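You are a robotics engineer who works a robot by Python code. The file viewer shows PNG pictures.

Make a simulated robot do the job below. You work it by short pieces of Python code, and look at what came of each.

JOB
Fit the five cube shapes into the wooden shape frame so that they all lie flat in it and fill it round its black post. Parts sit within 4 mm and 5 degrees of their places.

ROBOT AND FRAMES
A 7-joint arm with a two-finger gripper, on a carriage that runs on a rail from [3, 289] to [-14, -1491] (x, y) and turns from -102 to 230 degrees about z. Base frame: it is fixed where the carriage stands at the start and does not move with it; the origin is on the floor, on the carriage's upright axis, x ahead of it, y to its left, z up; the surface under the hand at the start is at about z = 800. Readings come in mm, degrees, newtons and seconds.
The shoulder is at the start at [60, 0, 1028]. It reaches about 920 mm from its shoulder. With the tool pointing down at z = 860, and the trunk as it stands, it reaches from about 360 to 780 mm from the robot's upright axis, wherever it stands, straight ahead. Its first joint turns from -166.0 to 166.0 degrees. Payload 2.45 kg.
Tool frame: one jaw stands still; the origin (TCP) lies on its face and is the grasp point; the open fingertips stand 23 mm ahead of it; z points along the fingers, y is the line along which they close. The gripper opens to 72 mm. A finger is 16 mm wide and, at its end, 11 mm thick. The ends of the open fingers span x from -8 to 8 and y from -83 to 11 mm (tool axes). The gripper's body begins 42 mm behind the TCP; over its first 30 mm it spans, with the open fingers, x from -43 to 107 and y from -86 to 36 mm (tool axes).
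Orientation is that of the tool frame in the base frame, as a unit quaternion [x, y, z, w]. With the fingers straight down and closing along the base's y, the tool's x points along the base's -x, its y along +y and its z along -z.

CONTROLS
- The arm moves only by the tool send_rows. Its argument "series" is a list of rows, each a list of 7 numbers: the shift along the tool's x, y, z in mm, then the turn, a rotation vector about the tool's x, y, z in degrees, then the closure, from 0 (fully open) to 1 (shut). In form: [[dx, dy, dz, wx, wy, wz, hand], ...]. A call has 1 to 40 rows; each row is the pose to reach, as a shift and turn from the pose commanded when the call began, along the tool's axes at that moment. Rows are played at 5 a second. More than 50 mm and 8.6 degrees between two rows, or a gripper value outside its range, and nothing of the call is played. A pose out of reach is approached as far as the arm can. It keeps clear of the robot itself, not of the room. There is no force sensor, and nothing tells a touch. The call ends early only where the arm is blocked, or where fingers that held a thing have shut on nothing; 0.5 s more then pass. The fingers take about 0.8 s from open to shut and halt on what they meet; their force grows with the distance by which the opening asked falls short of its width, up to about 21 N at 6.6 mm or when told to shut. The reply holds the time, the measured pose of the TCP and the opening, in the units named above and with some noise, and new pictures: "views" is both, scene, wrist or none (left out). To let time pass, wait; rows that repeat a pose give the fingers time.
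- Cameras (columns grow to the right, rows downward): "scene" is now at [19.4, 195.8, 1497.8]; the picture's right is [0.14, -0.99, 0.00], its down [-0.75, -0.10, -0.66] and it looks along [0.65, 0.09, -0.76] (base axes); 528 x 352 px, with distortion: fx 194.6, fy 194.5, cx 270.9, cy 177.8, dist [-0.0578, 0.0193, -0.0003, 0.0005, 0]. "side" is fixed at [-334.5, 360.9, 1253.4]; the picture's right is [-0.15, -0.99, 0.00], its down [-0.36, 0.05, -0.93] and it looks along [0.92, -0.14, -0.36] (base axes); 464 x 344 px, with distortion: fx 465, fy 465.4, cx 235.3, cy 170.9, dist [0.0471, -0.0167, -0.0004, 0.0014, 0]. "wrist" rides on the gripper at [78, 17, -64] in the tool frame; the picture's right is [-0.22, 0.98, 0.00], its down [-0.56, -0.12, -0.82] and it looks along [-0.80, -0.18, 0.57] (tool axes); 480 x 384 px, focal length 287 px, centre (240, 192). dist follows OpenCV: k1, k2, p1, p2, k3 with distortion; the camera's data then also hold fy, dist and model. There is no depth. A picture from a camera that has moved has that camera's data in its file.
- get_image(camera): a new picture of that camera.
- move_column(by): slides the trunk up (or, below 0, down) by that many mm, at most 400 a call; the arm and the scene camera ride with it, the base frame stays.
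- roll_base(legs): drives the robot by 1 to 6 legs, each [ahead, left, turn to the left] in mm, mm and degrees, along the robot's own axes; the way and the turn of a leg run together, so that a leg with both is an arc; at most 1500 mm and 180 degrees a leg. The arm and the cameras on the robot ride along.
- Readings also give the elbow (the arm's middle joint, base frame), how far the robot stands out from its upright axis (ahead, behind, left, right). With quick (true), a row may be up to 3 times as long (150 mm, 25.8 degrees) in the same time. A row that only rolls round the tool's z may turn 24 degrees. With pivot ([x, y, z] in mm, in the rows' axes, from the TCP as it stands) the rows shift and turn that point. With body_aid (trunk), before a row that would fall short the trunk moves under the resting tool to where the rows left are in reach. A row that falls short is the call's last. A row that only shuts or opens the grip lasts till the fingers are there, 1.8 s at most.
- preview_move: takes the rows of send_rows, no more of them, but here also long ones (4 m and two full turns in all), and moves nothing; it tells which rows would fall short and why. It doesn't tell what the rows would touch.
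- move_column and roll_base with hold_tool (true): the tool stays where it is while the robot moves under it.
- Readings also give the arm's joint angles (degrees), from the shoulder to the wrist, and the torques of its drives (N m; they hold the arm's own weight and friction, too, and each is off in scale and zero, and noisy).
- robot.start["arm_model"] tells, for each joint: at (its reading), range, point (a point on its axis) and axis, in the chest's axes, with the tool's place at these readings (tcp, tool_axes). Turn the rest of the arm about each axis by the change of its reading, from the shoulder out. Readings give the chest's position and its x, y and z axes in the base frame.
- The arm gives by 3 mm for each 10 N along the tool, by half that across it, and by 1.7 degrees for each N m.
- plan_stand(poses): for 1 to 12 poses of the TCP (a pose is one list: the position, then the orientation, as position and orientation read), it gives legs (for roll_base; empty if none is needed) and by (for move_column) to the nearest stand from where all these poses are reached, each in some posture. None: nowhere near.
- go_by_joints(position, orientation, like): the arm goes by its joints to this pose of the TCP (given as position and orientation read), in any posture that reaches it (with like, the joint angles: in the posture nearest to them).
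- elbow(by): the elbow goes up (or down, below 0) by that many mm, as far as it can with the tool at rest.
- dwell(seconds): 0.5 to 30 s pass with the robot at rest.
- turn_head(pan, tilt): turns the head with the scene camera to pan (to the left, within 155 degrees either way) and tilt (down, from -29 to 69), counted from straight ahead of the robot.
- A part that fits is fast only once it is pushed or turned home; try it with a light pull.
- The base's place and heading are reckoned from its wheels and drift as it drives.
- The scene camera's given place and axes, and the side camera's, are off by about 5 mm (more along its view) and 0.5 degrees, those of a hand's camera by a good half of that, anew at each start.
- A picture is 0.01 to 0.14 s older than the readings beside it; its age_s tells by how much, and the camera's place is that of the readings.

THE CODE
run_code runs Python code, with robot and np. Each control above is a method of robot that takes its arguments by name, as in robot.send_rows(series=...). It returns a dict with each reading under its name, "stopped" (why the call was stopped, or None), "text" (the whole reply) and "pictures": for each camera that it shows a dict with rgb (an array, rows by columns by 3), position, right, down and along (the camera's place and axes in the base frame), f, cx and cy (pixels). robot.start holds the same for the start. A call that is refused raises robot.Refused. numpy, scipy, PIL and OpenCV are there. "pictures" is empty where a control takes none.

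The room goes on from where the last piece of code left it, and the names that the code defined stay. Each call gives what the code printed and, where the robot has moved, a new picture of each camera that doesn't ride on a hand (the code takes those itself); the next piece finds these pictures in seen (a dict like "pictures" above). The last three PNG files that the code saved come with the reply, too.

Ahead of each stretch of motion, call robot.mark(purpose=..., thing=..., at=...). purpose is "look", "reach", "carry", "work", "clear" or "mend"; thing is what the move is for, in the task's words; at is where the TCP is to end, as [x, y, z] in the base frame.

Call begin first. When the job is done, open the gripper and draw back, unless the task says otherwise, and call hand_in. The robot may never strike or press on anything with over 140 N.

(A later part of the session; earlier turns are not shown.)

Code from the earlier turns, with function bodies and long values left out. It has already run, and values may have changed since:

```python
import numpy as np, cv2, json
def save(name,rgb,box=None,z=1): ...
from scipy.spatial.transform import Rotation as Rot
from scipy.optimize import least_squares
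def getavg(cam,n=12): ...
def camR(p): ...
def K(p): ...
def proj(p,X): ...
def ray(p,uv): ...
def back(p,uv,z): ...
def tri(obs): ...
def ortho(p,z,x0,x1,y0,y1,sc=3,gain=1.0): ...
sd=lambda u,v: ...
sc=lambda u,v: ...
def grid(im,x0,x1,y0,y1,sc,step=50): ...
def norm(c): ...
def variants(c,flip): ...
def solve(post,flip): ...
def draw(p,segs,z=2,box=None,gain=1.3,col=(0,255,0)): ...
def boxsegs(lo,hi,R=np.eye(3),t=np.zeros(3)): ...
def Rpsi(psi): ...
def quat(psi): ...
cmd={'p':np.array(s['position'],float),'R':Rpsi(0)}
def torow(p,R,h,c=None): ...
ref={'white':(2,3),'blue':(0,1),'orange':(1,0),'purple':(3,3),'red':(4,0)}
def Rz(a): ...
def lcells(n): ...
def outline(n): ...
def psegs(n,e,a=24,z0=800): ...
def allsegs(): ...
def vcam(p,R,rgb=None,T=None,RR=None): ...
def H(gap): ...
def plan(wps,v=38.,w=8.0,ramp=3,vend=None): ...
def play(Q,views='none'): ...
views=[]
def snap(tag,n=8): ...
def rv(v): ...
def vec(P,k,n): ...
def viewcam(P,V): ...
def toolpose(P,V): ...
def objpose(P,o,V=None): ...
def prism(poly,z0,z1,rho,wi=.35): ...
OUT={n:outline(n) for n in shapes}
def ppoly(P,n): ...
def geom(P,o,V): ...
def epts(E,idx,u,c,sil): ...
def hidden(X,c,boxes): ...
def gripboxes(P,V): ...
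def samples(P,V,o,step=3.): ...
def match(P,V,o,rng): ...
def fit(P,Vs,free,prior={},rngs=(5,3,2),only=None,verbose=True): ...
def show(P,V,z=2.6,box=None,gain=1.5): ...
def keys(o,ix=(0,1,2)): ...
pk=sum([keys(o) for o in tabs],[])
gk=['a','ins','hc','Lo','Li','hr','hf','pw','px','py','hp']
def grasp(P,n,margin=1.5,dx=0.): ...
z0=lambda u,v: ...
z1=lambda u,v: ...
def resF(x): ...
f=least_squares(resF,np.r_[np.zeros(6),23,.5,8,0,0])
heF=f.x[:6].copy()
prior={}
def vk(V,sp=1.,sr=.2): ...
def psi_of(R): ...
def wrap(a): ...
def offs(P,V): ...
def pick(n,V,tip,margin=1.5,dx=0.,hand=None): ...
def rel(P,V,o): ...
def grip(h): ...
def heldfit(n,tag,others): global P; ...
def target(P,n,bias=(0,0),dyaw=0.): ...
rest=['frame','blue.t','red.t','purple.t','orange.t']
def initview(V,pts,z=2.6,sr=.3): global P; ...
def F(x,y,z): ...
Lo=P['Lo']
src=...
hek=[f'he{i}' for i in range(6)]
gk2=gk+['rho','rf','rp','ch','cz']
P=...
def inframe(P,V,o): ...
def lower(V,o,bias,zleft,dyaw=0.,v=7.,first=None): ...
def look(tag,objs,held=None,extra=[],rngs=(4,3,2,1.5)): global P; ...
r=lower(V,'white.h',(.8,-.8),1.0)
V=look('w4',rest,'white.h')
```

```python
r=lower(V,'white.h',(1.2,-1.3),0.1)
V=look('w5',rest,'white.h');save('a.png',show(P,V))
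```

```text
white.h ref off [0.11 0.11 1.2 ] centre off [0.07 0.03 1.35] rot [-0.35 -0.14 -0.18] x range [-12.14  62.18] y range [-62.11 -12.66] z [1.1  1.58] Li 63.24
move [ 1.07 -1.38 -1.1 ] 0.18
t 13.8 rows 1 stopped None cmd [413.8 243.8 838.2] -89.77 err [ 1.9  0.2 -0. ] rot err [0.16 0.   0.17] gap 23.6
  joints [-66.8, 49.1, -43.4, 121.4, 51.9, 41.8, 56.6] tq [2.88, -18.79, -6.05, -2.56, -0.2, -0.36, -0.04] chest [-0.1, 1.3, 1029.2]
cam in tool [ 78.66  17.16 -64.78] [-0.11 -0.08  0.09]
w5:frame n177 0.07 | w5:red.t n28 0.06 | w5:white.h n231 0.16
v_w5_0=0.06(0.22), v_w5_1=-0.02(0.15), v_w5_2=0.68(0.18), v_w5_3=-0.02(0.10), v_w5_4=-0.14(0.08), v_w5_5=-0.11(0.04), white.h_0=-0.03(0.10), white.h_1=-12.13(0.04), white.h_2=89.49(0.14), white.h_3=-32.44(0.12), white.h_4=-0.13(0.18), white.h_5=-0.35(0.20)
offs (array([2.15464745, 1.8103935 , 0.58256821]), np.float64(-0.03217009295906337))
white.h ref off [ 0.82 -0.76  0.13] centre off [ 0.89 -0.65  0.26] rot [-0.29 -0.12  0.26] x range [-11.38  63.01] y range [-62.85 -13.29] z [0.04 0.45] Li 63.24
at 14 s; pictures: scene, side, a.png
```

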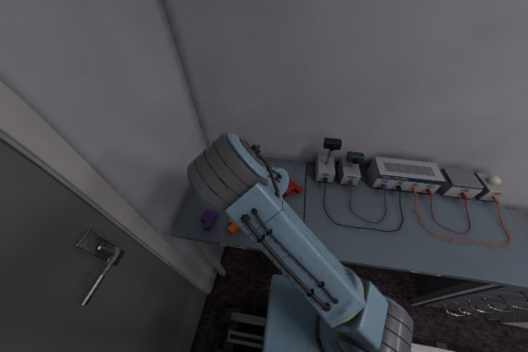

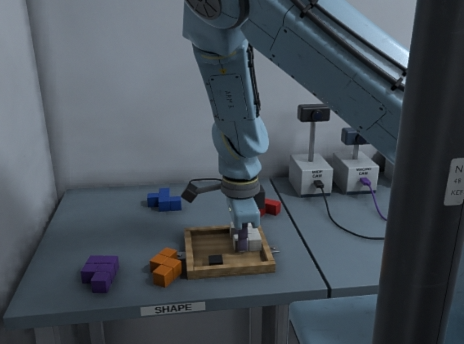

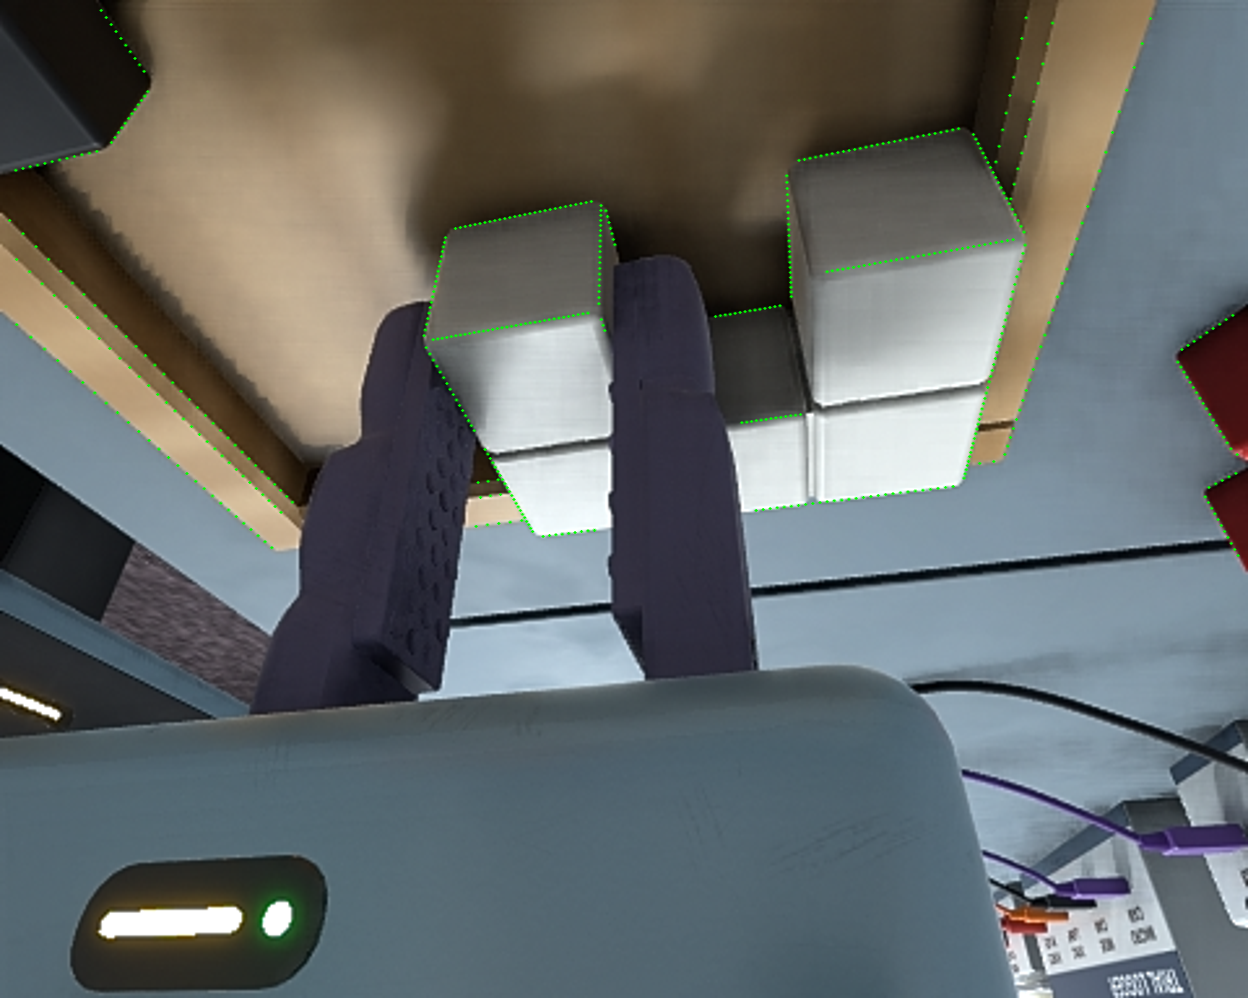

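```python
def placed(n,V):
    R,t=objpose(P,n+'.h',V)
    P.update({f'{n}.f_0':t[0],f'{n}.f_1':t[1],f'{n}.f_2':np.degrees(np.arctan2(R[1,0],R[0,0]))})
def release(n,gap,up=30,side=2.):
    p0=cmd['p'].copy();y=cmd['R'][:,1];a=cmd['psi'];h=H(gap)
    robot.mark(purpose='clear',thing=n+' cube shape',at=[float(x) for x in p0+y*side+[0,0,up]])
    Q=[[*p0,a,h],[*(p0+y*side*.8+[0,0,.5]),a,h],[*(p0+y*side+[0,0,6]),a,h],[*(p0+y*side+[0,0,up*.55]),a,h],[*(p0+y*side+[0,0,up]),a,h]]
    return play(np.array(Q))
placed('white',V)
r=release('white',38)
rest=['frame','blue.t','red.t','purple.t','orange.t','white.f']
V=look('w6',rest,extra=keys('white.f'));inframe(P,V,'white.f');save('a.png',show(P,V))
def tohover(n,gap,backoff=12,lift=8):
    g,psi=grasp(P,n,3);psi=wrap(psi)
    robot.mark(purpose='reach',thing=n+' cube shape',at=[float(x) for x in g+[0,0,37]])
    hov=g+Rpsi(psi)[:,0]*backoff+[-2,-.5,62]
    return play(plan([((cmd['p']+hov)/2+[0,0,lift],(psi+cmd['psi'])/2,H(gap)),(hov,psi,H(gap))],ramp=2))
r=tohover('blue',38)
V=look('b0',rest,rngs=(8,5,3,2));save('b.png',show(P,V))
```

```text
t 15.7 rows 5 stopped None cmd [415.8 243.8 868.2] -89.77 err [ 2.  -0.6  0.3] rot err [0.16 0.   0.17] gap 37.7
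  joints [-68.6, 46.2, -46.8, 120.9, 45.7, 45.1, 59.7] tq [1.89, -18.21, -5.33, -4.32, 0.06, 0.18, 0.03] chest [0.1, 1.1, 1029.2]
cam in tool [ 78.86  18.36 -65.58] [-0.08 -0.01  0.26]
w6:frame n172 0.08 | w6:red.t n66 0.20 | w6:white.f n229 0.19
v_w6_0=0.40(0.27), v_w6_1=-0.64(0.24), v_w6_2=-0.50(0.20), v_w6_3=0.01(0.11), v_w6_4=-0.09(0.08), v_w6_5=-0.01(0.05), white.f_0=403.69(0.08), white.f_1=245.62(0.09), white.f_2=-0.26(0.11)
offs (array([3.61909148, 0.72469034, 0.38201319]), np.float64(-0.0978550363930708))
white.f ref off [ 0.58 -0.77  0.  ] centre off [ 0.66 -0.63  0.  ] rot [0.  0.  0.3] x range [-11.62  62.81] y range [-62.86 -13.24] z [0. 0.] Li 63.24
t 17.8 rows 8 stopped None cmd [618.4 370.1 862.1] -91.29 err [ 1.7 -1.9  2.1] rot err [-0.16  0.   -0.08] gap 37.7
  joints [-52.3, 69.4, -46.6, 60.2, 24.5, 79.8, 78.0] tq [1.19, -28.07, -5.77, -5.92, 0.23, 0.09, 0.0] chest [-0.1, 1.0, 1029.2]
cam in tool [ 78.79  18.81 -65.22] [-0.07 -0.16  0.05]
b0:frame n87 0.11 | b0:blue.t n150 0.16 | b0:red.t n56 0.23 | b0:white.f n28 0.26
v_b0_0=0.26(0.14), v_b0_1=-0.32(0.17), v_b0_2=-0.05(0.16), v_b0_3=-0.01(0.08), v_b0_4=-0.16(0.06), v_b0_5=-0.05(0.04)
offs (array([ 3.88536832, -0.63631727,  2.54119732]), np.float64(-0.1828862809749694))
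at 18 s; pictures: scene, side, a.png, b.png
```

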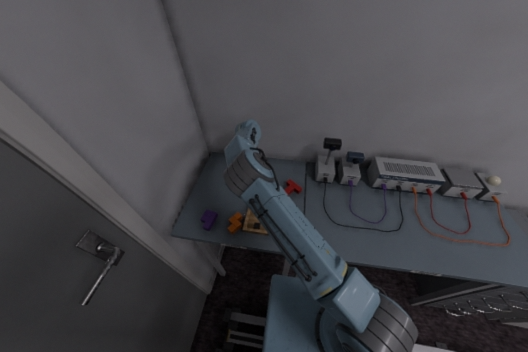

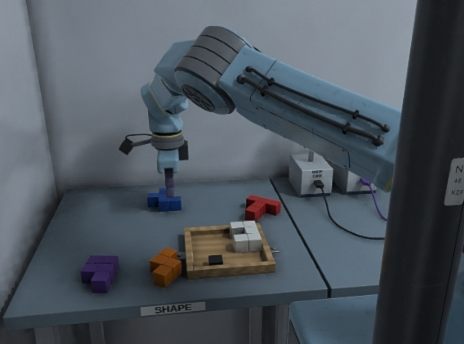

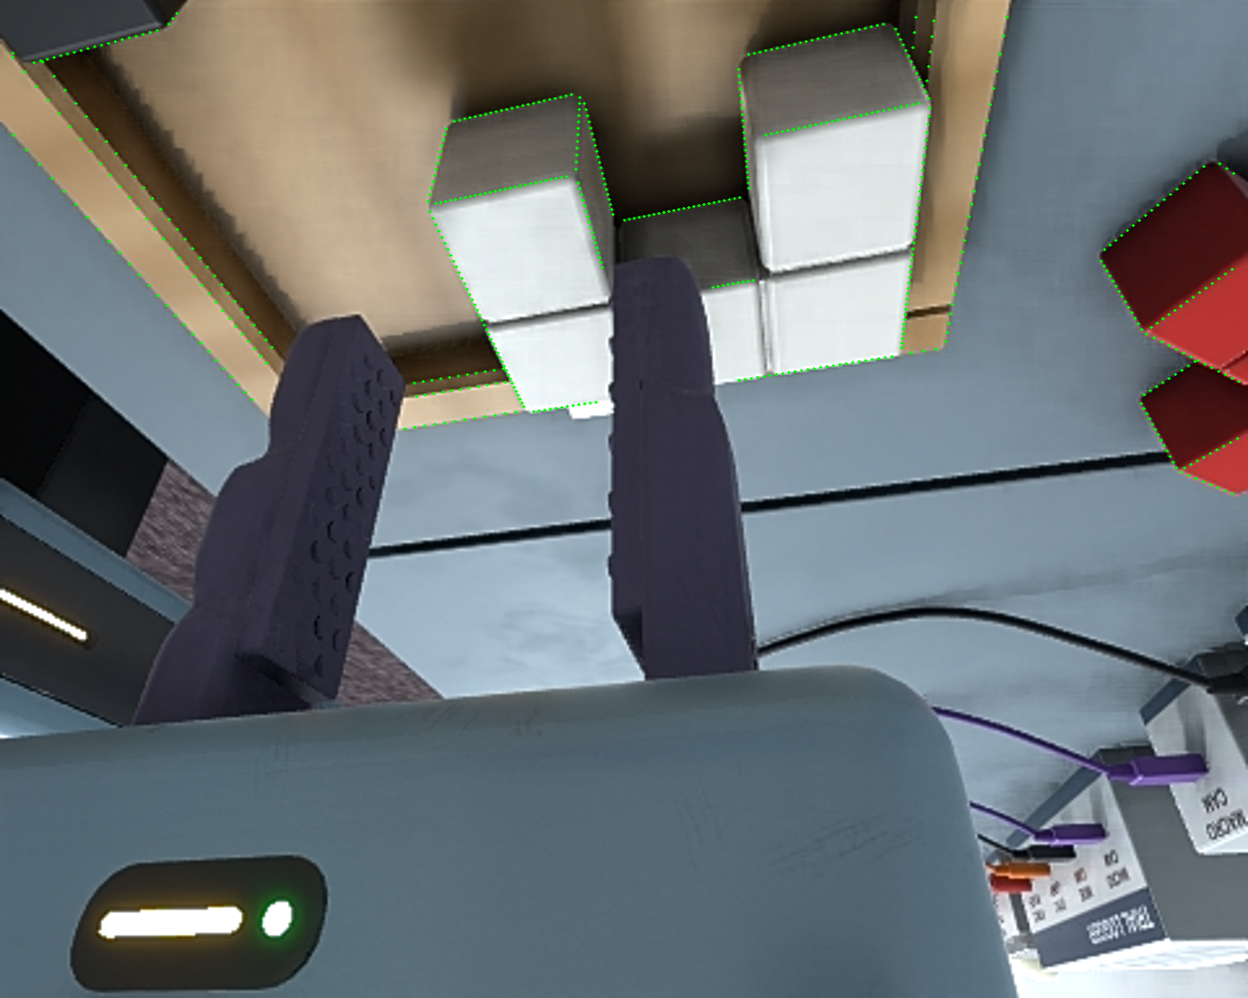

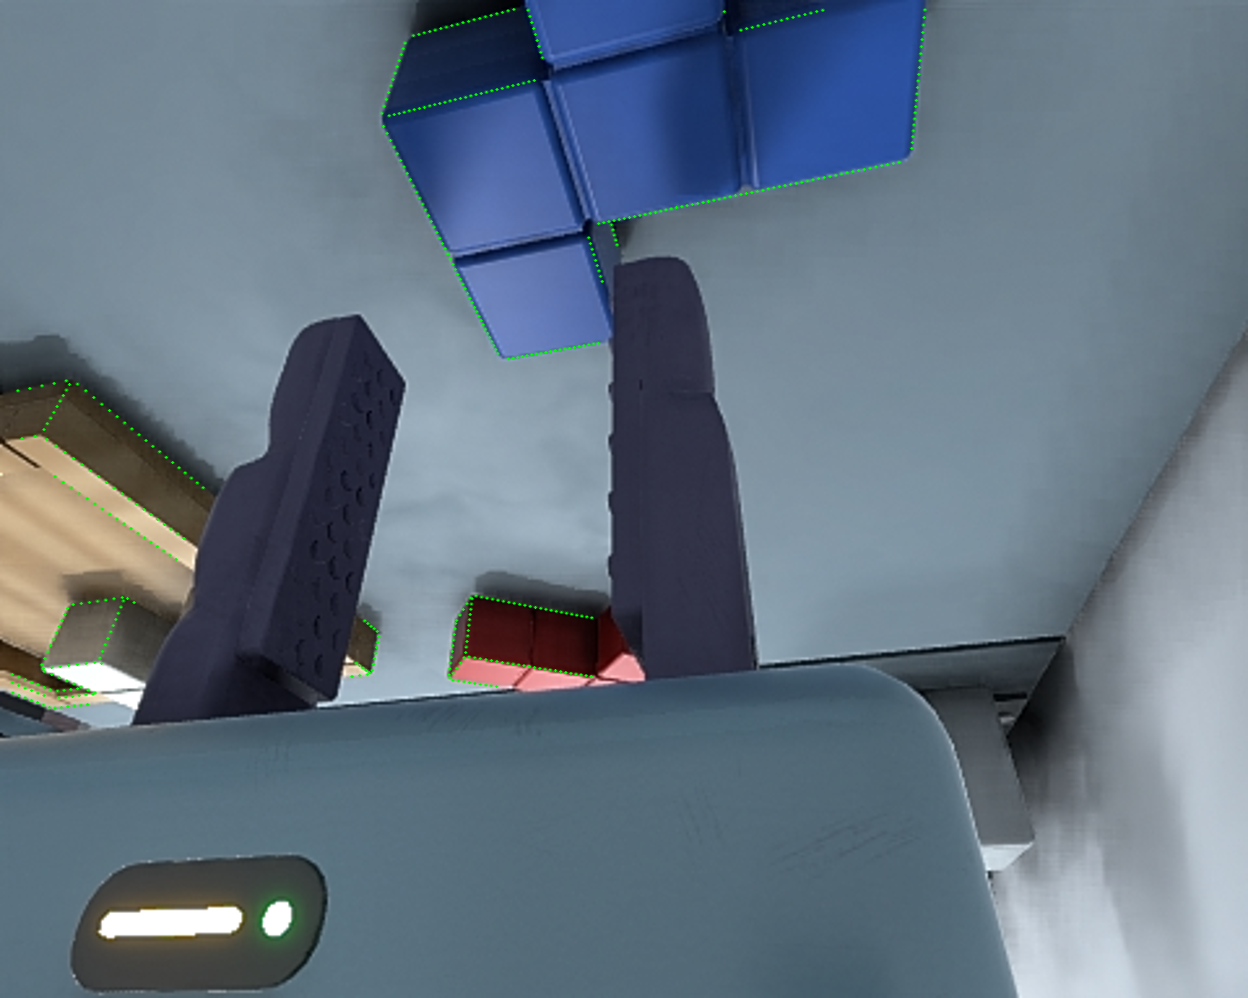

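```python
import time;t0=time.time()
use=[v for v in views if v['tag'] in('in1','w0','w1','w3','w5','w6','b0')]
P=fit(P,use,pk+['fx','fy','fa','zt']+gk2+hek+keys('white.h',range(6))+keys('white.f')+sum([vk(v,.8,.12) for v in use],[]),prior,rngs=(2,1.5))
print(time.time()-t0)
he=vec(P,'he',6)
f2=least_squares(lambda x:np.r_[resF(x),(x[:2]-he[:2])/.4,(x[3:5]-he[3:5])/.08],f.x);print(np.round(f2.x,2),np.round(np.sqrt(np.diag(np.linalg.inv(f2.jac.T@f2.jac))),2));print(np.round(f2.fun,1))
print(offs(P,V))
```

```text
in1:frame n450 0.11 | in1:blue.t n66 0.20 | in1:red.t n150 0.20 | in1:white.t n93 0.24 | in1:purple.t n68 0.29 | in1:orange.t n79 0.35 | w0:frame n5 0.04 | w0:blue.t n58 0.25 | w0:white.t n168 0.10 | w0:purple.t n47 0.24 | w1:blue.t n43 0.19 | w1:white.t n233 0.12 | w3:frame n148 0.05 | w3:red.t n51 0.13 | w3:white.h n210 0.20 | w5:frame n176 0.06 | w5:red.t n28 0.07 | w5:white.h n234 0.17 | w6:frame n172 0.07 | w6:red.t n66 0.15 | w6:white.f n228 0.17 | b0:frame n86 0.15 | b0:blue.t n144 0.14 | b0:red.t n56 0.19 | b0:white.f n28 0.28
blue.t_0=605.21(0.49), blue.t_1=359.19(0.50), blue.t_2=178.86(0.17), red.t_0=583.64(0.51), red.t_1=188.61(0.51), red.t_2=-128.67(0.16), white.t_0=485.22(0.40), white.t_1=398.52(0.41), white.t_2=156.36(0.16), purple.t_0=354.11(0.64), purple.t_1=506.04(0.72), purple.t_2=79.91(0.38), orange.t_0=362.59(0.50), orange.t_1=393.00(0.59), orange.t_2=-35.67(0.64), fx=403.32(0.36), fy=271.55(0.35), fa=-0.55(0.14), zt=800.11(1.09), a=24.94(0.06), ins=0.32(0.04), hc=24.72(0.15), Lo=75.28(0.20), Li=63.20(0.18), hr=17.90(0.19), hf=6.14(0.17), pw=11.77(0.14), px=-50.19(0.20), py=24.92(0.15), hp=21.59(0.30), rho=1.42(0.21), rf=0.62(0.27), rp=0.74(0.36), ch=1.90(0.13), cz=2.22(0.16), he0=-4.69(0.34), he1=-0.63(0.34), he2=0.62(1.00), he3=-0.32(0.06),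 he4=-0.17(0.06), he5=0.09(0.13), white.h_0=0.10(0.33), white.h_1=-11.93(0.32), white.h_2=89.46(0.17), white.h_3=-32.54(1.03), white.h_4=-0.17(0.15), white.h_5=-0.30(0.18), white.f_0=403.64(0.37), white.f_1=245.81(0.38), white.f_2=-0.20(0.18), v_in1_0=0.22(0.61), v_in1_1=-0.42(0.60), v_in1_2=-0.18(0.40), v_in1_3=-0.08(0.07), v_in1_4=-0.01(0.07), v_in1_5=-0.02(0.06), v_w0_0=-0.57(0.49), v_w0_1=0.50(0.50), v_w0_2=-0.57(0.37), v_w0_3=-0.01(0.10), v_w0_4=0.02(0.07), v_w0_5=0.00(0.07), v_w1_0=0.53(0.51), v_w1_1=0.36(0.51), v_w1_2=0.19(0.36), v_w1_3=-0.02(0.10), v_w1_4=-0.06(0.07), v_w1_5=0.09(0.08), v_w3_0=-0.53(0.45), v_w3_1=-0.34(0.44), v_w3_2=0.33(0.34), v_w3_3=-0.01(0.09), v_w3_4=0.04(0.08), v_w3_5=-0.02(0.07), v_w5_0=-0.05(0.44), v_w5_1=0.26(0.43), v_w5_2=0.69(0.34), v_w5_3=-0.02(0.08), v_w5_4=-0.04(0.08), v_w5_5=-0.07(0.06), v_w6_0=0.23(0.45), v_w6_1=-0.33(0.44), v_w6_2=-0.49(0.34), v_w6_3=0.01(0.09), v_w6_4=-0.03(0.07), v_w6_5=0.03(0.07), v_b0_0=0.17(0.59), v_b0_1=-0.01(0.59), v_b0_2=0.02(0.35), v_b0_3=0.02(0.08), v_b0_4=-0.07(0.07), v_b0_5=-0.03(0.07)
3.7626564502716064
[-4.32 -0.8   1.28 -0.31 -0.24  0.12 30.96  0.62  7.68 -0.11  0.08] [0.33 0.26 0.43 0.06 0.06 0.12 0.26 0.15 0.06 0.23 0.21]
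[ 0.7  0.1  0.7  0.5  0.2 -0.7 -1.   2.6  1.5 -0.   0.1  0.1 -0.7 -0.1
 -0.7 -2.7 -0.6  0.4  0.4  0.1 -1.7 -0.3  0.5 -0.8 -0.6  0.3  0.2 -1.1
 -0.4  0.3  0.9 -0.4  0.  -0.9]
(array([ 3.7342672 , -0.29213759,  2.58716672]), np.float64(-0.15526745050630097))
at 18 s; pictures: none, as the robot has not moved
```

```python
r=pick('blue',V,13,1.3,1.5)
V=look('b1',rest);print(np.round(rel(P,V,'blue.t'),2));save('a.png',show(P,V))
```

```text
[[ 6.177e+02  3.669e+02  8.597e+02 -9.120e+01  5.000e-01]
 [ 6.163e+02  3.616e+02  8.537e+02 -9.100e+01  5.000e-01]
 [ 6.154e+02  3.607e+02  8.457e+02 -9.100e+01  5.000e-01]
 [ 6.149e+02  3.607e+02  8.376e+02 -9.100e+01  5.000e-01]
 [ 6.148e+02  3.607e+02  8.335e+02 -9.100e+01  5.000e-01]]
t 19.1 rows 5 stopped None cmd [614.8 360.7 833.5] -90.98 err [ 2.1 -0.3 -0.6] rot err [-0.08 -0.08  0.17] gap 37.7
  joints [-52.8, 71.3, -46.7, 63.0, 28.5, 75.8, 76.3] tq [1.55, -28.13, -6.17, -5.64, 0.2, 0.06, 0.05] chest [-0.6, 0.2, 1028.3]
cam in tool [ 79.58  18.97 -64.78] [-0.14 -0.11 -0.03]
b1:frame n30 0.20 | b1:blue.t n187 0.22 | b1:red.t n18 0.14 | b1:white.f n12 0.50
v_b1_0=-0.24(0.12), v_b1_1=-0.53(0.15), v_b1_2=0.81(0.11), v_b1_3=0.01(0.09), v_b1_4=-0.02(0.07), v_b1_5=-0.08(0.07)
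offs (array([3.98112839, 1.60234551, 0.16672502]), np.float64(0.12043612294388595))
[  3.22 -13.67 -90.27 -33.53  -0.24   0.19]
at 19 s; pictures: scene, side, a.png
```

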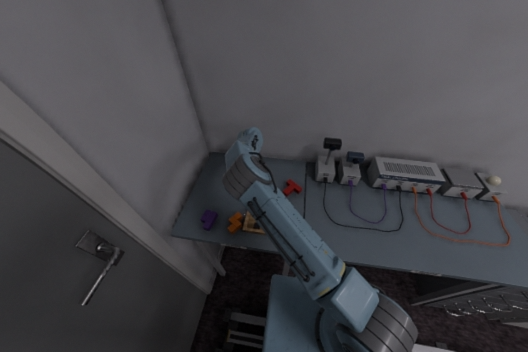

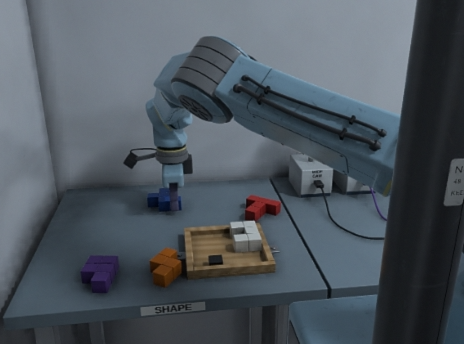

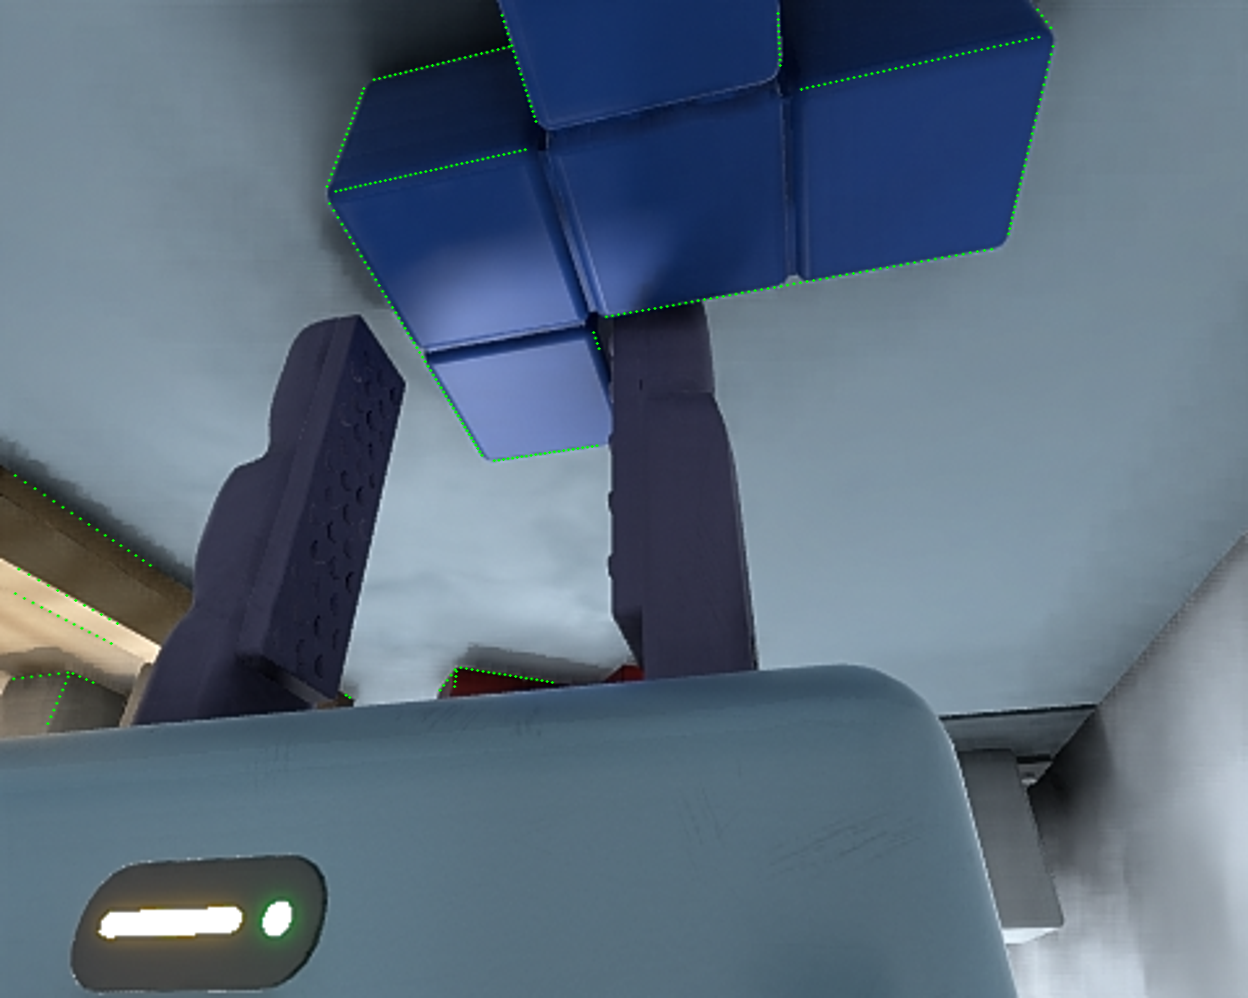

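```python
p1=cmd['p']+[0,-.5,3.0]
r=play(np.array([[*p1,cmd['psi'],H(32)],[*p1,cmd['psi'],H(28)],[*p1,cmd['psi'],1.]]))
rest=['frame','red.t','purple.t','orange.t','white.f']
e=rel(P,V,'blue.t');e[1]=-12;e[3]-=3;e[0]-=.5
V=snap('b2');V['objs']=rest+['blue.h']
for i in range(6):P[f'blue.h_{i}']=e[i]
P=fit(P,[V],keys('blue.h',range(6)),{'blue.h_4':(0,2),'blue.h_5':(0,2)},rngs=(6,4,2,1.5),only=['blue.h'])
save('a.png',show(P,V))
g,psi=target(P,'blue');print(g,psi)
p0=cmd['p'].copy();a0=cmd['psi'];g=g-[2.3,0,0]
Q=plan([(p0+[0,0,30],a0,1),((p0+g)/2+[0,0,52],(a0+psi)/2,1),(g+[0,0,31],psi,1)],v=25,ramp=3);print(np.round(Q,1))
print(robot.preview_move(series=[torow(a[:3],Rpsi(a[3]),1) for a in Q])['text'])
```

```text
t 20.1 rows 3 stopped None cmd [614.8 360.2 836.5] -90.98 err [ 3.8  0.3 -0.7] rot err [-0.08 -0.08  0.17] gap 23.5
  joints [-52.8, 70.9, -46.8, 63.2, 28.3, 76.0, 76.2] tq [1.42, -27.63, -6.32, -5.9, 0.15, 0.08, 0.12] chest [-0.7, 0.2, 1028.3]
cam in tool [ 77.55  16.6  -66.39] [-0.13 -0.15  0.05]
b2:blue.h n166 0.15
blue.h_0=2.53(0.09), blue.h_1=-11.92(0.08), blue.h_2=-89.19(0.10), blue.h_3=-36.74(0.11), blue.h_4=-0.28(0.20), blue.h_5=-0.01(0.29)
[441.46174239 293.76265279 842.99507016] 88.63955144677288
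[[614.8 360.2 844.8 -91.    1. ]
 [614.8 360.2 861.2 -91.    1. ]
 [609.1 358.1 875.2 -85.2   1. ]
 [601.4 355.1 879.4 -77.3   1. ]
 [593.7 352.2 882.3 -69.4   1. ]
 [585.9 349.3 884.5 -61.5   1. ]
 [578.2 346.4 886.3 -53.6   1. ]
 [570.5 343.4 887.8 -45.7   1. ]
 [562.8 340.5 889.  -37.8   1. ]
 [555.  337.6 890.  -29.9   1. ]
 [547.3 334.7 890.8 -22.    1. ]
 [539.6 331.8 891.3 -14.1   1. ]
 [531.9 328.8 891.7  -6.2   1. ]
 [524.1 325.9 891.7   1.7   1. ]
 [516.4 323.  891.6   9.6   1. ]
 [508.7 320.1 891.1  17.5   1. ]
 [501.  317.1 890.4  25.4   1. ]
 [493.2 314.2 889.5  33.3   1. ]
 [485.5 311.3 888.2  41.2   1. ]
 [477.8 308.4 886.7  49.1   1. ]
 [470.1 305.5 884.8  57.    1. ]
 [462.3 302.5 882.7  64.9   1. ]
 [454.6 299.6 880.1  72.8   1. ]
 [446.9 296.7 877.3  80.7   1. ]
 [441.7 294.7 875.1  86.    1. ]
 [439.2 293.8 874.   88.6   1. ]]
every row is in reach
at 20 s; pictures: scene, side, a.png
```

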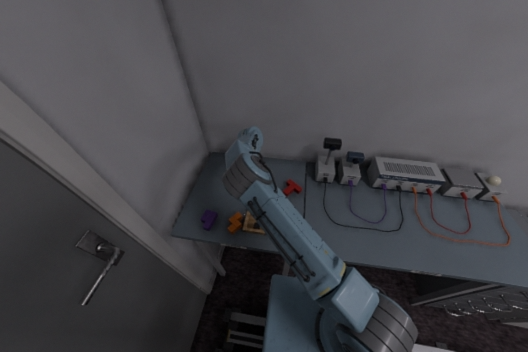

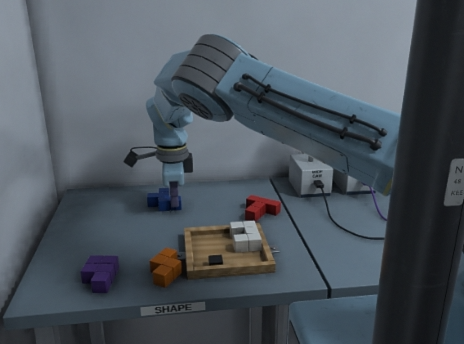

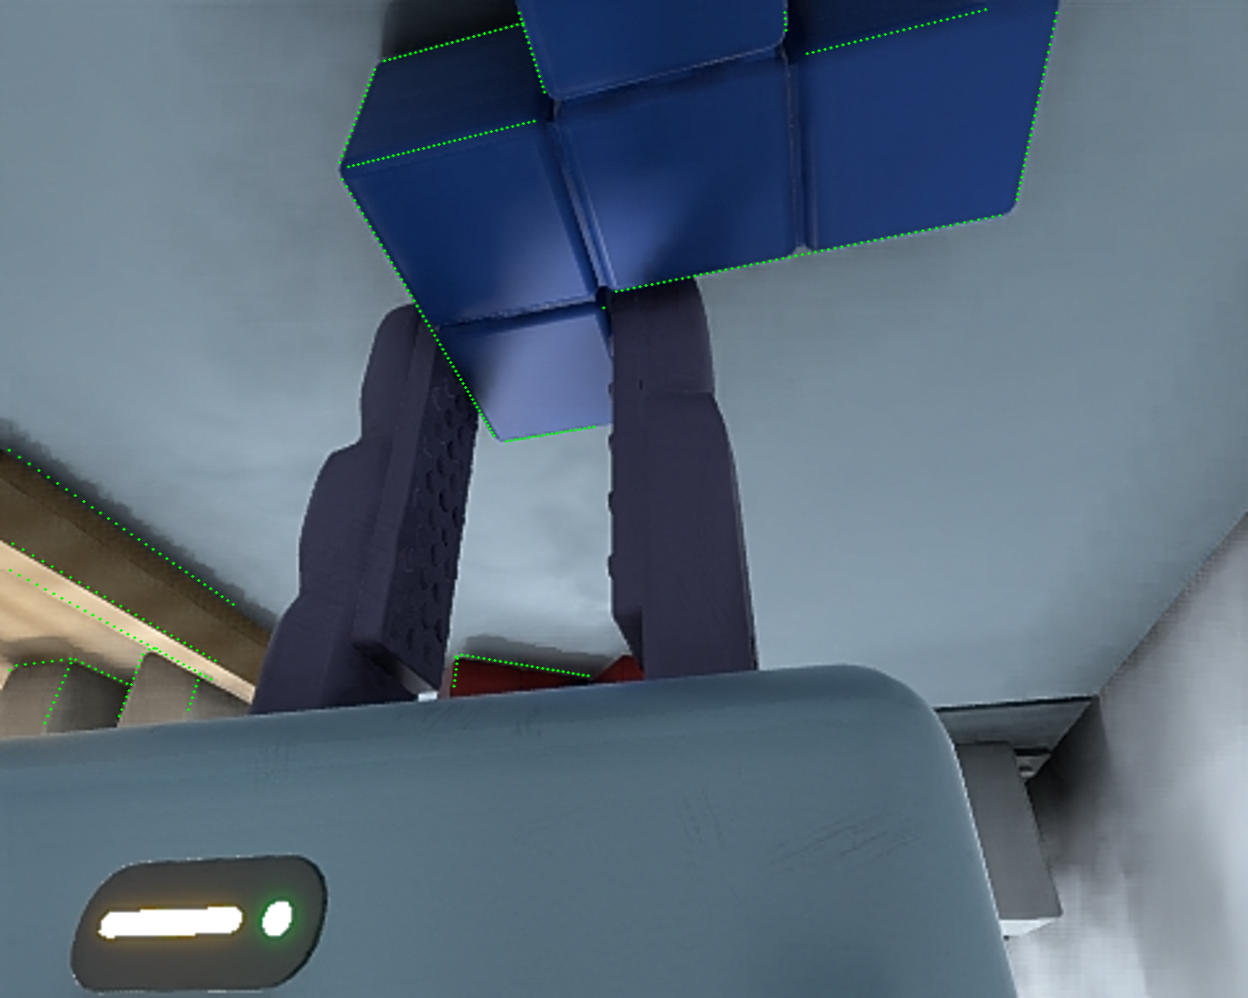

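```python
robot.mark(purpose='carry',thing='blue cube shape',at=[float(x) for x in g])
Q=plan([(p0+[0,0,30],a0,1),((p0+g)/2+[0,0,54],(a0+psi)/2,1),(g+[0,0,33],psi,1)],v=25,ramp=3)
r=play(Q)
V=look('b3',rest,'blue.h',rngs=(7,5,3,2,1.5));save('a.png',show(P,V))
```

```text
t 25.6 rows 26 stopped None cmd [439.2 293.8 876. ] 88.64 err [ 2.6 -0.1  2.2] rot err [ 0.08 -0.08  0.06] gap 23.5
  joints [-37.3, 38.9, 0.4, 111.0, -9.4, 34.7, -59.4] tq [1.73, -21.49, 0.03, -6.29, 0.06, -0.11, 0.06] chest [0.5, 0.0, 1027.8]
cam in tool [ 77.55  18.46 -64.24] [-0.07 -0.12  0.19]
b3:frame n182 0.08 | b3:purple.t n96 0.20 | b3:orange.t n132 0.32 | b3:blue.h n178 0.13
v_b3_0=0.87(0.43), v_b3_1=0.40(0.19), v_b3_2=-0.19(0.22), v_b3_3=-0.04(0.06), v_b3_4=0.12(0.13), v_b3_5=0.04(0.06), blue.h_0=2.33(0.07), blue.h_1=-11.83(0.07), blue.h_2=-89.44(0.09), blue.h_3=-36.83(0.09), blue.h_4=-0.20(0.16), blue.h_5=0.25(0.22)
offs (array([ 2.03159668, -0.13950009,  1.39484051]), np.float64(-0.085187282669267))
blue.h ref off [-0.43 -0.25 34.29] centre off [-0.57 -0.13 34.29] rot [-0.09 -0.09 -0.33] x range [-12.79  61.67] y range [-37.26  36.91] z [34.21 34.37] Li 63.2
at 26 s; pictures: scene, side, a.png
```

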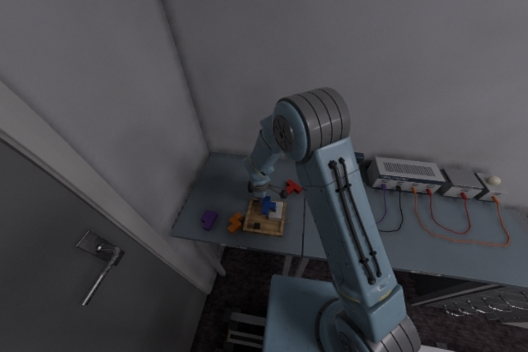

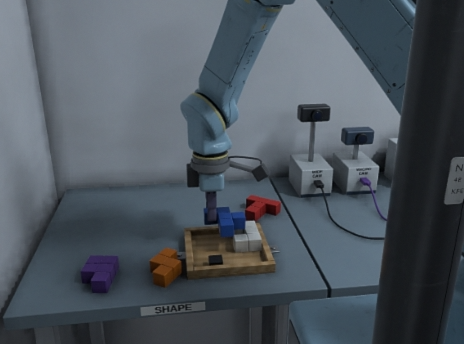

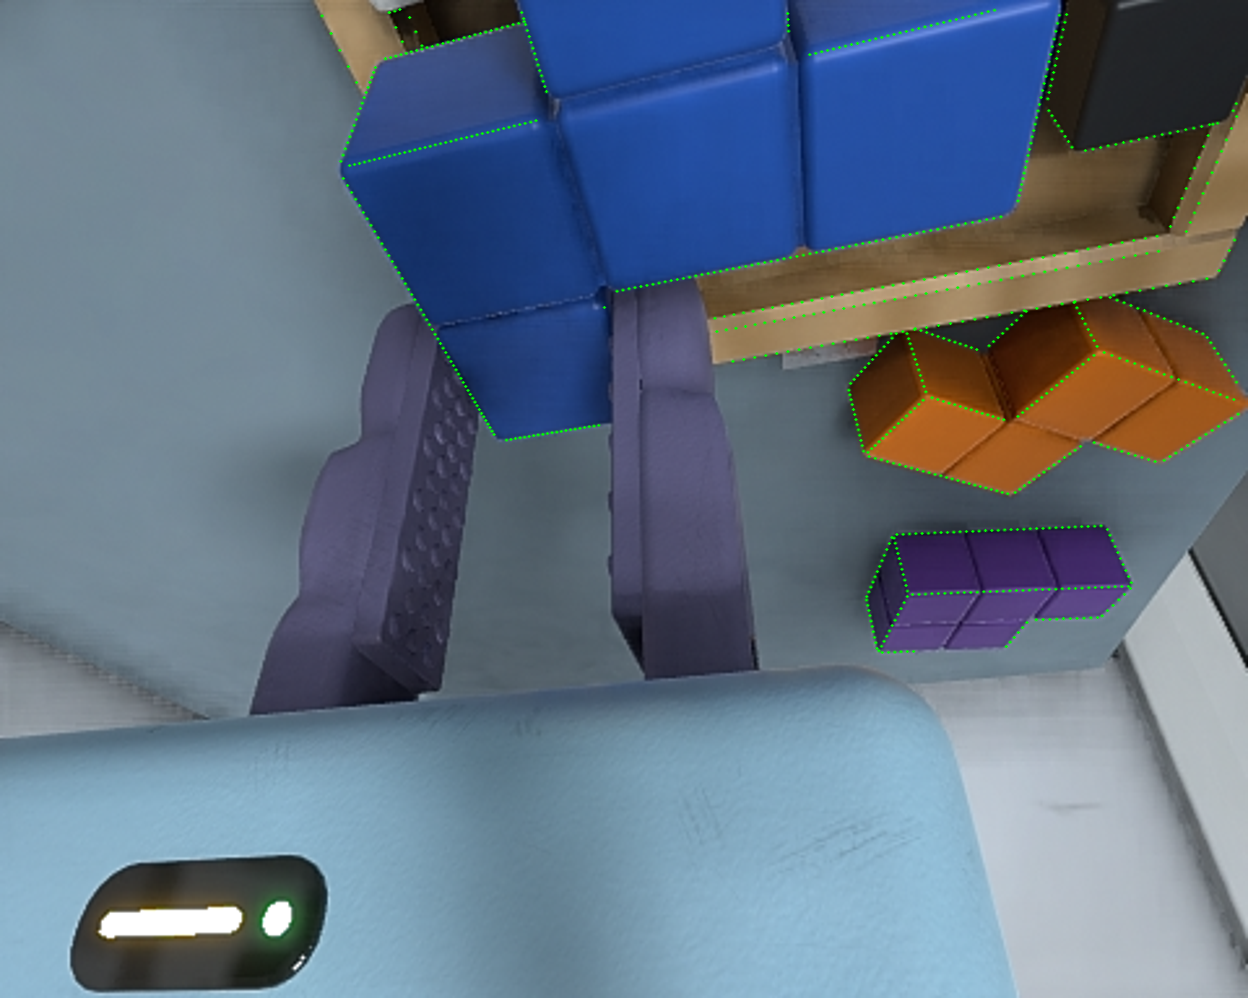

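```python
use=[v for v in views if v['tag'] in('in1','w0','w1','w3','w5','w6','b0','b1','b3')]
def glob(use,extra):
    global P
    P=fit(P,use,pk+['fx','fy','fa','zt']+gk2+hek+keys('white.h',range(6))+keys('white.f')+extra+sum([vk(v,.8,.12) for v in use],[]),prior,rngs=(2,1.5),verbose=False)
    print({k:round(P[k],2) for k in ['fx','fy','fa','zt']+gk2+hek})
glob(use,keys('blue.h',range(6)));inframe(P,V,'white.f')
r=lower(V,'blue.h',(.65,.6),26.8)
V=look('b4',rest,'blue.h');save('a.png',show(P,V))
```

```text
{'fx': np.float64(403.26), 'fy': np.float64(271.52), 'fa': np.float64(-0.54), 'zt': np.float64(799.91), 'a': np.float64(24.96), 'ins': np.float64(0.3), 'hc': np.float64(24.91), 'Lo': np.float64(75.32), 'Li': np.float64(63.24), 'hr': np.float64(18.0), 'hf': np.float64(6.15), 'pw': np.float64(11.74), 'px': np.float64(-50.17), 'py': np.float64(24.91), 'hp': np.float64(21.68), 'rho': np.float64(1.66), 'rf': np.float64(0.65), 'rp': np.float64(0.79), 'ch': np.float64(1.89), 'cz': np.float64(2.25), 'he0': np.float64(-4.71), 'he1': np.float64(-0.72), 'he2': np.float64(0.62), 'he3': np.float64(-0.33), 'he4': np.float64(-0.18), 'he5': np.float64(0.09)}
white.f ref off [ 0.57 -0.75  0.  ] centre off [ 0.65 -0.6   0.  ] rot [0.   0.   0.33] x range [-11.68  62.88] y range [-62.92 -13.17] z [0. 0.] Li 63.24
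blue.h ref off [-0.51 -0.48 34.5 ] centre off [-0.69 -0.33 34.47] rot [-0.1  -0.21 -0.42] x range [-12.96  61.68] y range [-37.52  36.75] z [34.29 34.61] Li 63.24
move [ 1.18  0.98 -7.7 ] 0.42
t 26.5 rows 3 stopped None cmd [440.3 294.7 868.3] 89.06 err [ 2.5 -0.8  0.3] rot err [ 0.16 -0.   -0.03] gap 23.5
  joints [-37.1, 40.1, 0.6, 110.8, -9.3, 33.6, -59.5] tq [1.61, -21.25, -0.01, -6.14, 0.07, -0.17, 0.13] chest [0.6, 0.0, 1027.8]
cam in tool [ 77.23  17.49 -63.52] [-0.09 -0.18 -0.07]
b4:frame n173 0.09 | b4:purple.t n89 0.24 | b4:orange.t n126 0.24 | b4:white.f n14 0.27 | b4:blue.h n178 0.08
v_b4_0=0.34(0.38), v_b4_1=0.16(0.14), v_b4_2=1.17(0.19), v_b4_3=-0.12(0.06), v_b4_4=-0.06(0.13), v_b4_5=-0.06(0.05), blue.h_0=2.40(0.07), blue.h_1=-11.97(0.07), blue.h_2=-89.45(0.09), blue.h_3=-36.97(0.09), blue.h_4=-0.19(0.16), blue.h_5=0.26(0.21)
offs (array([ 2.25727728, -0.823356  ,  0.17235009]), np.float64(-0.024430977599763537))
blue.h ref off [ 1.18  0.25 25.44] centre off [ 1.23  0.21 25.41] rot [-0.04 -0.17  0.12] x range [-10.97  63.36] y range [-36.97  37.42] z [25.27 25.51] Li 63.24
at 27 s; pictures: scene, side, a.png
```

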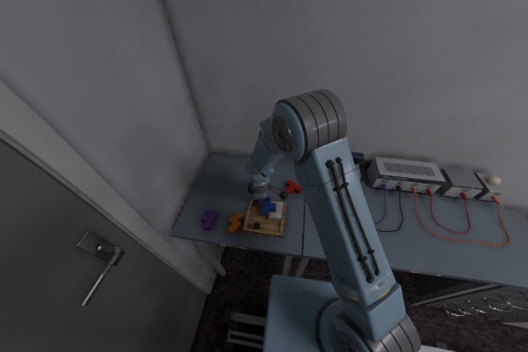

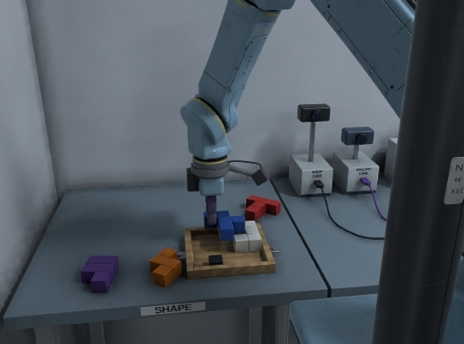

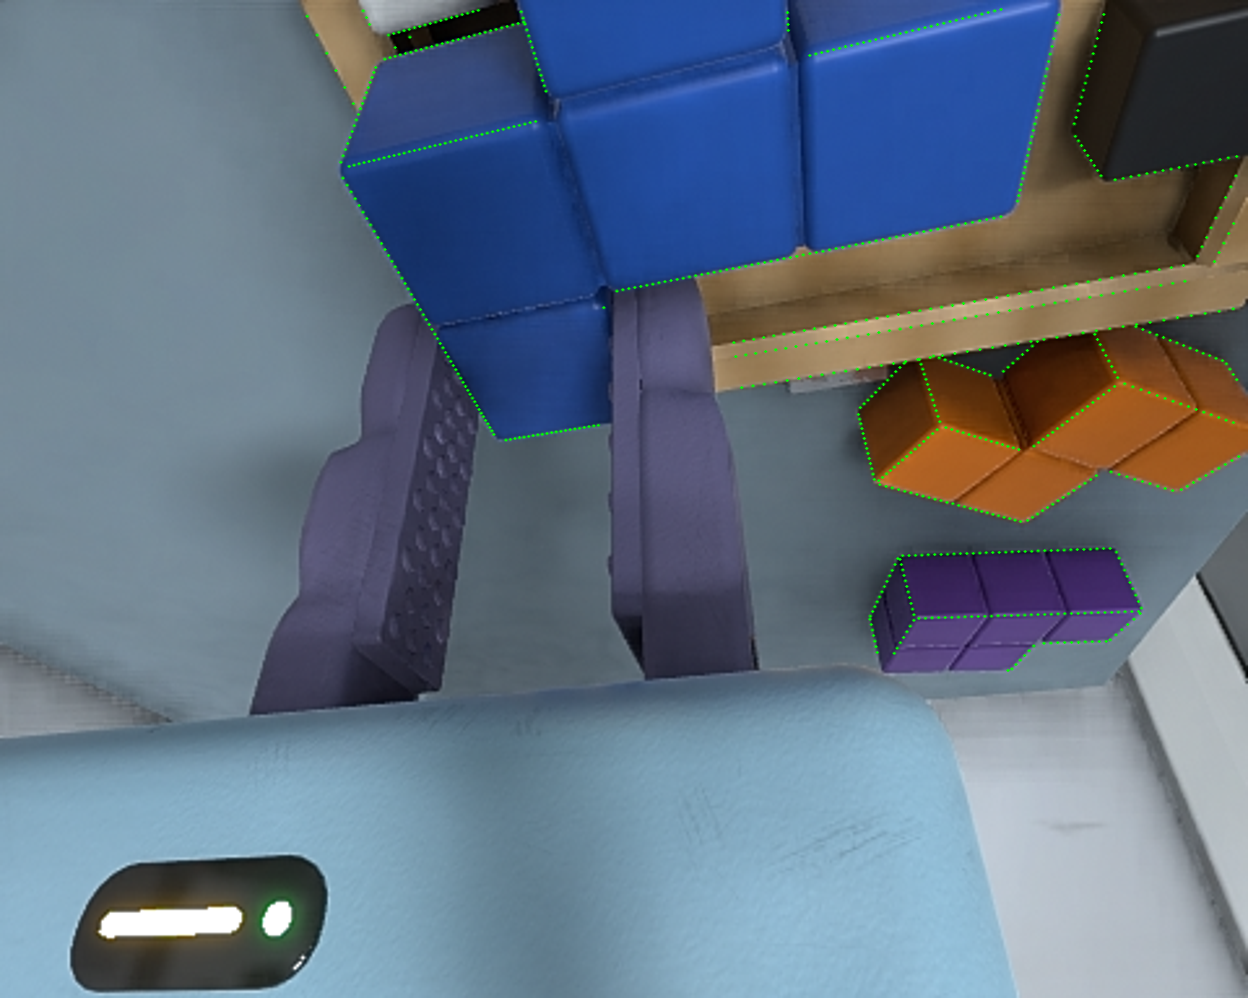

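```python
def steps(ds):
    p0=cmd['p'].copy();a=cmd['psi']
    return play(np.array([[*(p0+np.array(d[:3])),a+(d[3] if len(d)>3 else 0),cmd['h']] for d in ds]))
r=steps([(-.55,.1,-.2),(-.55,.1,-1.5),(-.55,.1,-3.5),(-.55,.1,-6)])
V=look('b5',rest,'blue.h');save('a.png',show(P,V))
```

```text
t 27.7 rows 4 stopped None cmd [439.8 294.8 862.3] 89.06 err [ 2.   0.5 -0.7] rot err [ 0.16 -0.   -0.03] gap 23.5
  joints [-37.2, 40.8, 0.7, 110.9, -9.1, 32.7, -59.1] tq [1.59, -21.48, 0.2, -5.63, 0.09, -0.17, 0.08] chest [0.6, 0.0, 1027.8]
cam in tool [ 78.91  16.66 -65.62] [ 0.06 -0.13 -0.03]
b5:frame n176 0.12 | b5:purple.t n88 0.26 | b5:orange.t n121 0.27 | b5:white.f n23 0.18 | b5:blue.h n178 0.06
v_b5_0=-0.29(0.34), v_b5_1=1.05(0.12), v_b5_2=-0.24(0.18), v_b5_3=-0.07(0.06), v_b5_4=0.08(0.12), v_b5_5=-0.02(0.05), blue.h_0=2.41(0.07), blue.h_1=-11.96(0.07), blue.h_2=-89.41(0.09), blue.h_3=-37.02(0.09), blue.h_4=-0.13(0.16), blue.h_5=0.31(0.21)
offs (array([ 1.98010513, -0.33335902, -0.13800417]), np.float64(-0.0223949459119126))
blue.h ref off [ 0.33  0.85 19.08] centre off [ 0.41  0.79 19.08] rot [-0.09 -0.1   0.16] x range [-11.81  62.54] y range [-36.4   38.02] z [18.99 19.16] Li 63.24
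at 28 s; pictures: scene, side, a.png
```

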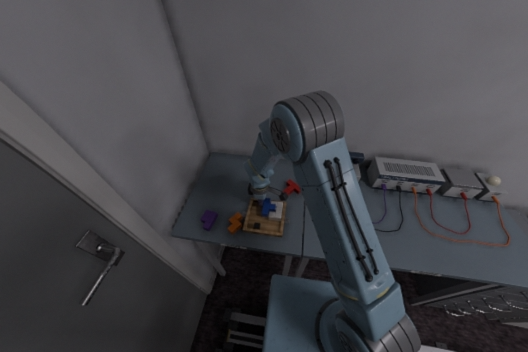

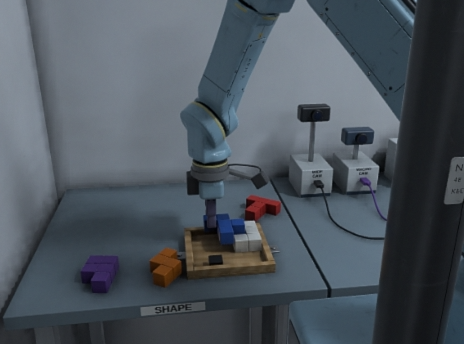

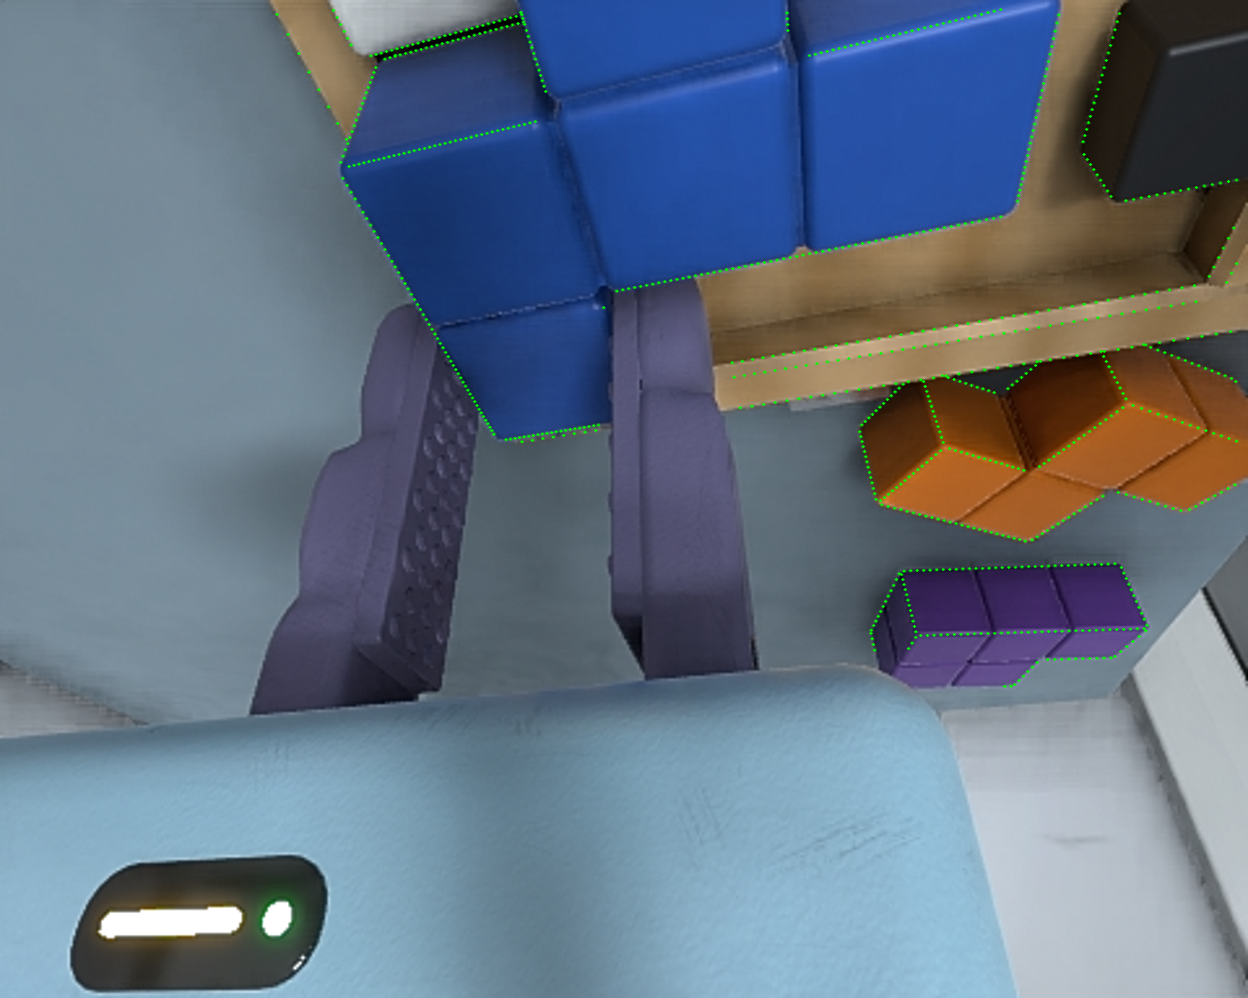

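```python
r=steps([(.1,-.2,-3),(.2,-.6,-8),(.3,-1.1,-13),(.45,-1.6,-17),(.5,-1.9,-18.7)])
V=look('b6',rest,'blue.h');save('a.png',show(P,V))
```

```text
t 29.0 rows 5 stopped None cmd [440.3 292.9 843.6] 89.06 err [ 1.3 -0.4 -0.7] rot err [ 0.16 -0.   -0.03] gap 23.5
  joints [-36.8, 42.8, 0.8, 111.2, -8.6, 30.0, -58.4] tq [1.65, -21.74, -0.2, -5.1, -0.05, -0.18, 0.02] chest [0.6, 0.0, 1027.8]
cam in tool [ 77.7   16.38 -66.62] [-0.07 -0.07  0.1 ]
b6:frame n195 0.25 | b6:purple.t n68 0.35 | b6:orange.t n84 0.30 | b6:white.f n63 0.33 | b6:blue.h n153 0.13
v_b6_0=-0.23(0.20), v_b6_1=0.84(0.08), v_b6_2=-0.84(0.16), v_b6_3=0.07(0.06), v_b6_4=-0.22(0.09), v_b6_5=0.14(0.04), blue.h_0=2.48(0.12), blue.h_1=-12.00(0.08), blue.h_2=-89.45(0.10), blue.h_3=-36.82(0.10), blue.h_4=-0.33(0.17), blue.h_5=0.10(0.23)
offs (array([ 1.80896786, -0.14406865,  0.41307552]), np.float64(0.004186551634290936))
blue.h ref off [ 0.83 -0.73  1.17] centre off [ 0.9  -0.78  0.92] rot [ 0.21 -0.48  0.15] x range [-11.31  63.03] y range [-37.97  36.44] z [0.52 1.32] Li 63.24
at 29 s; pictures: scene, side, a.png
```

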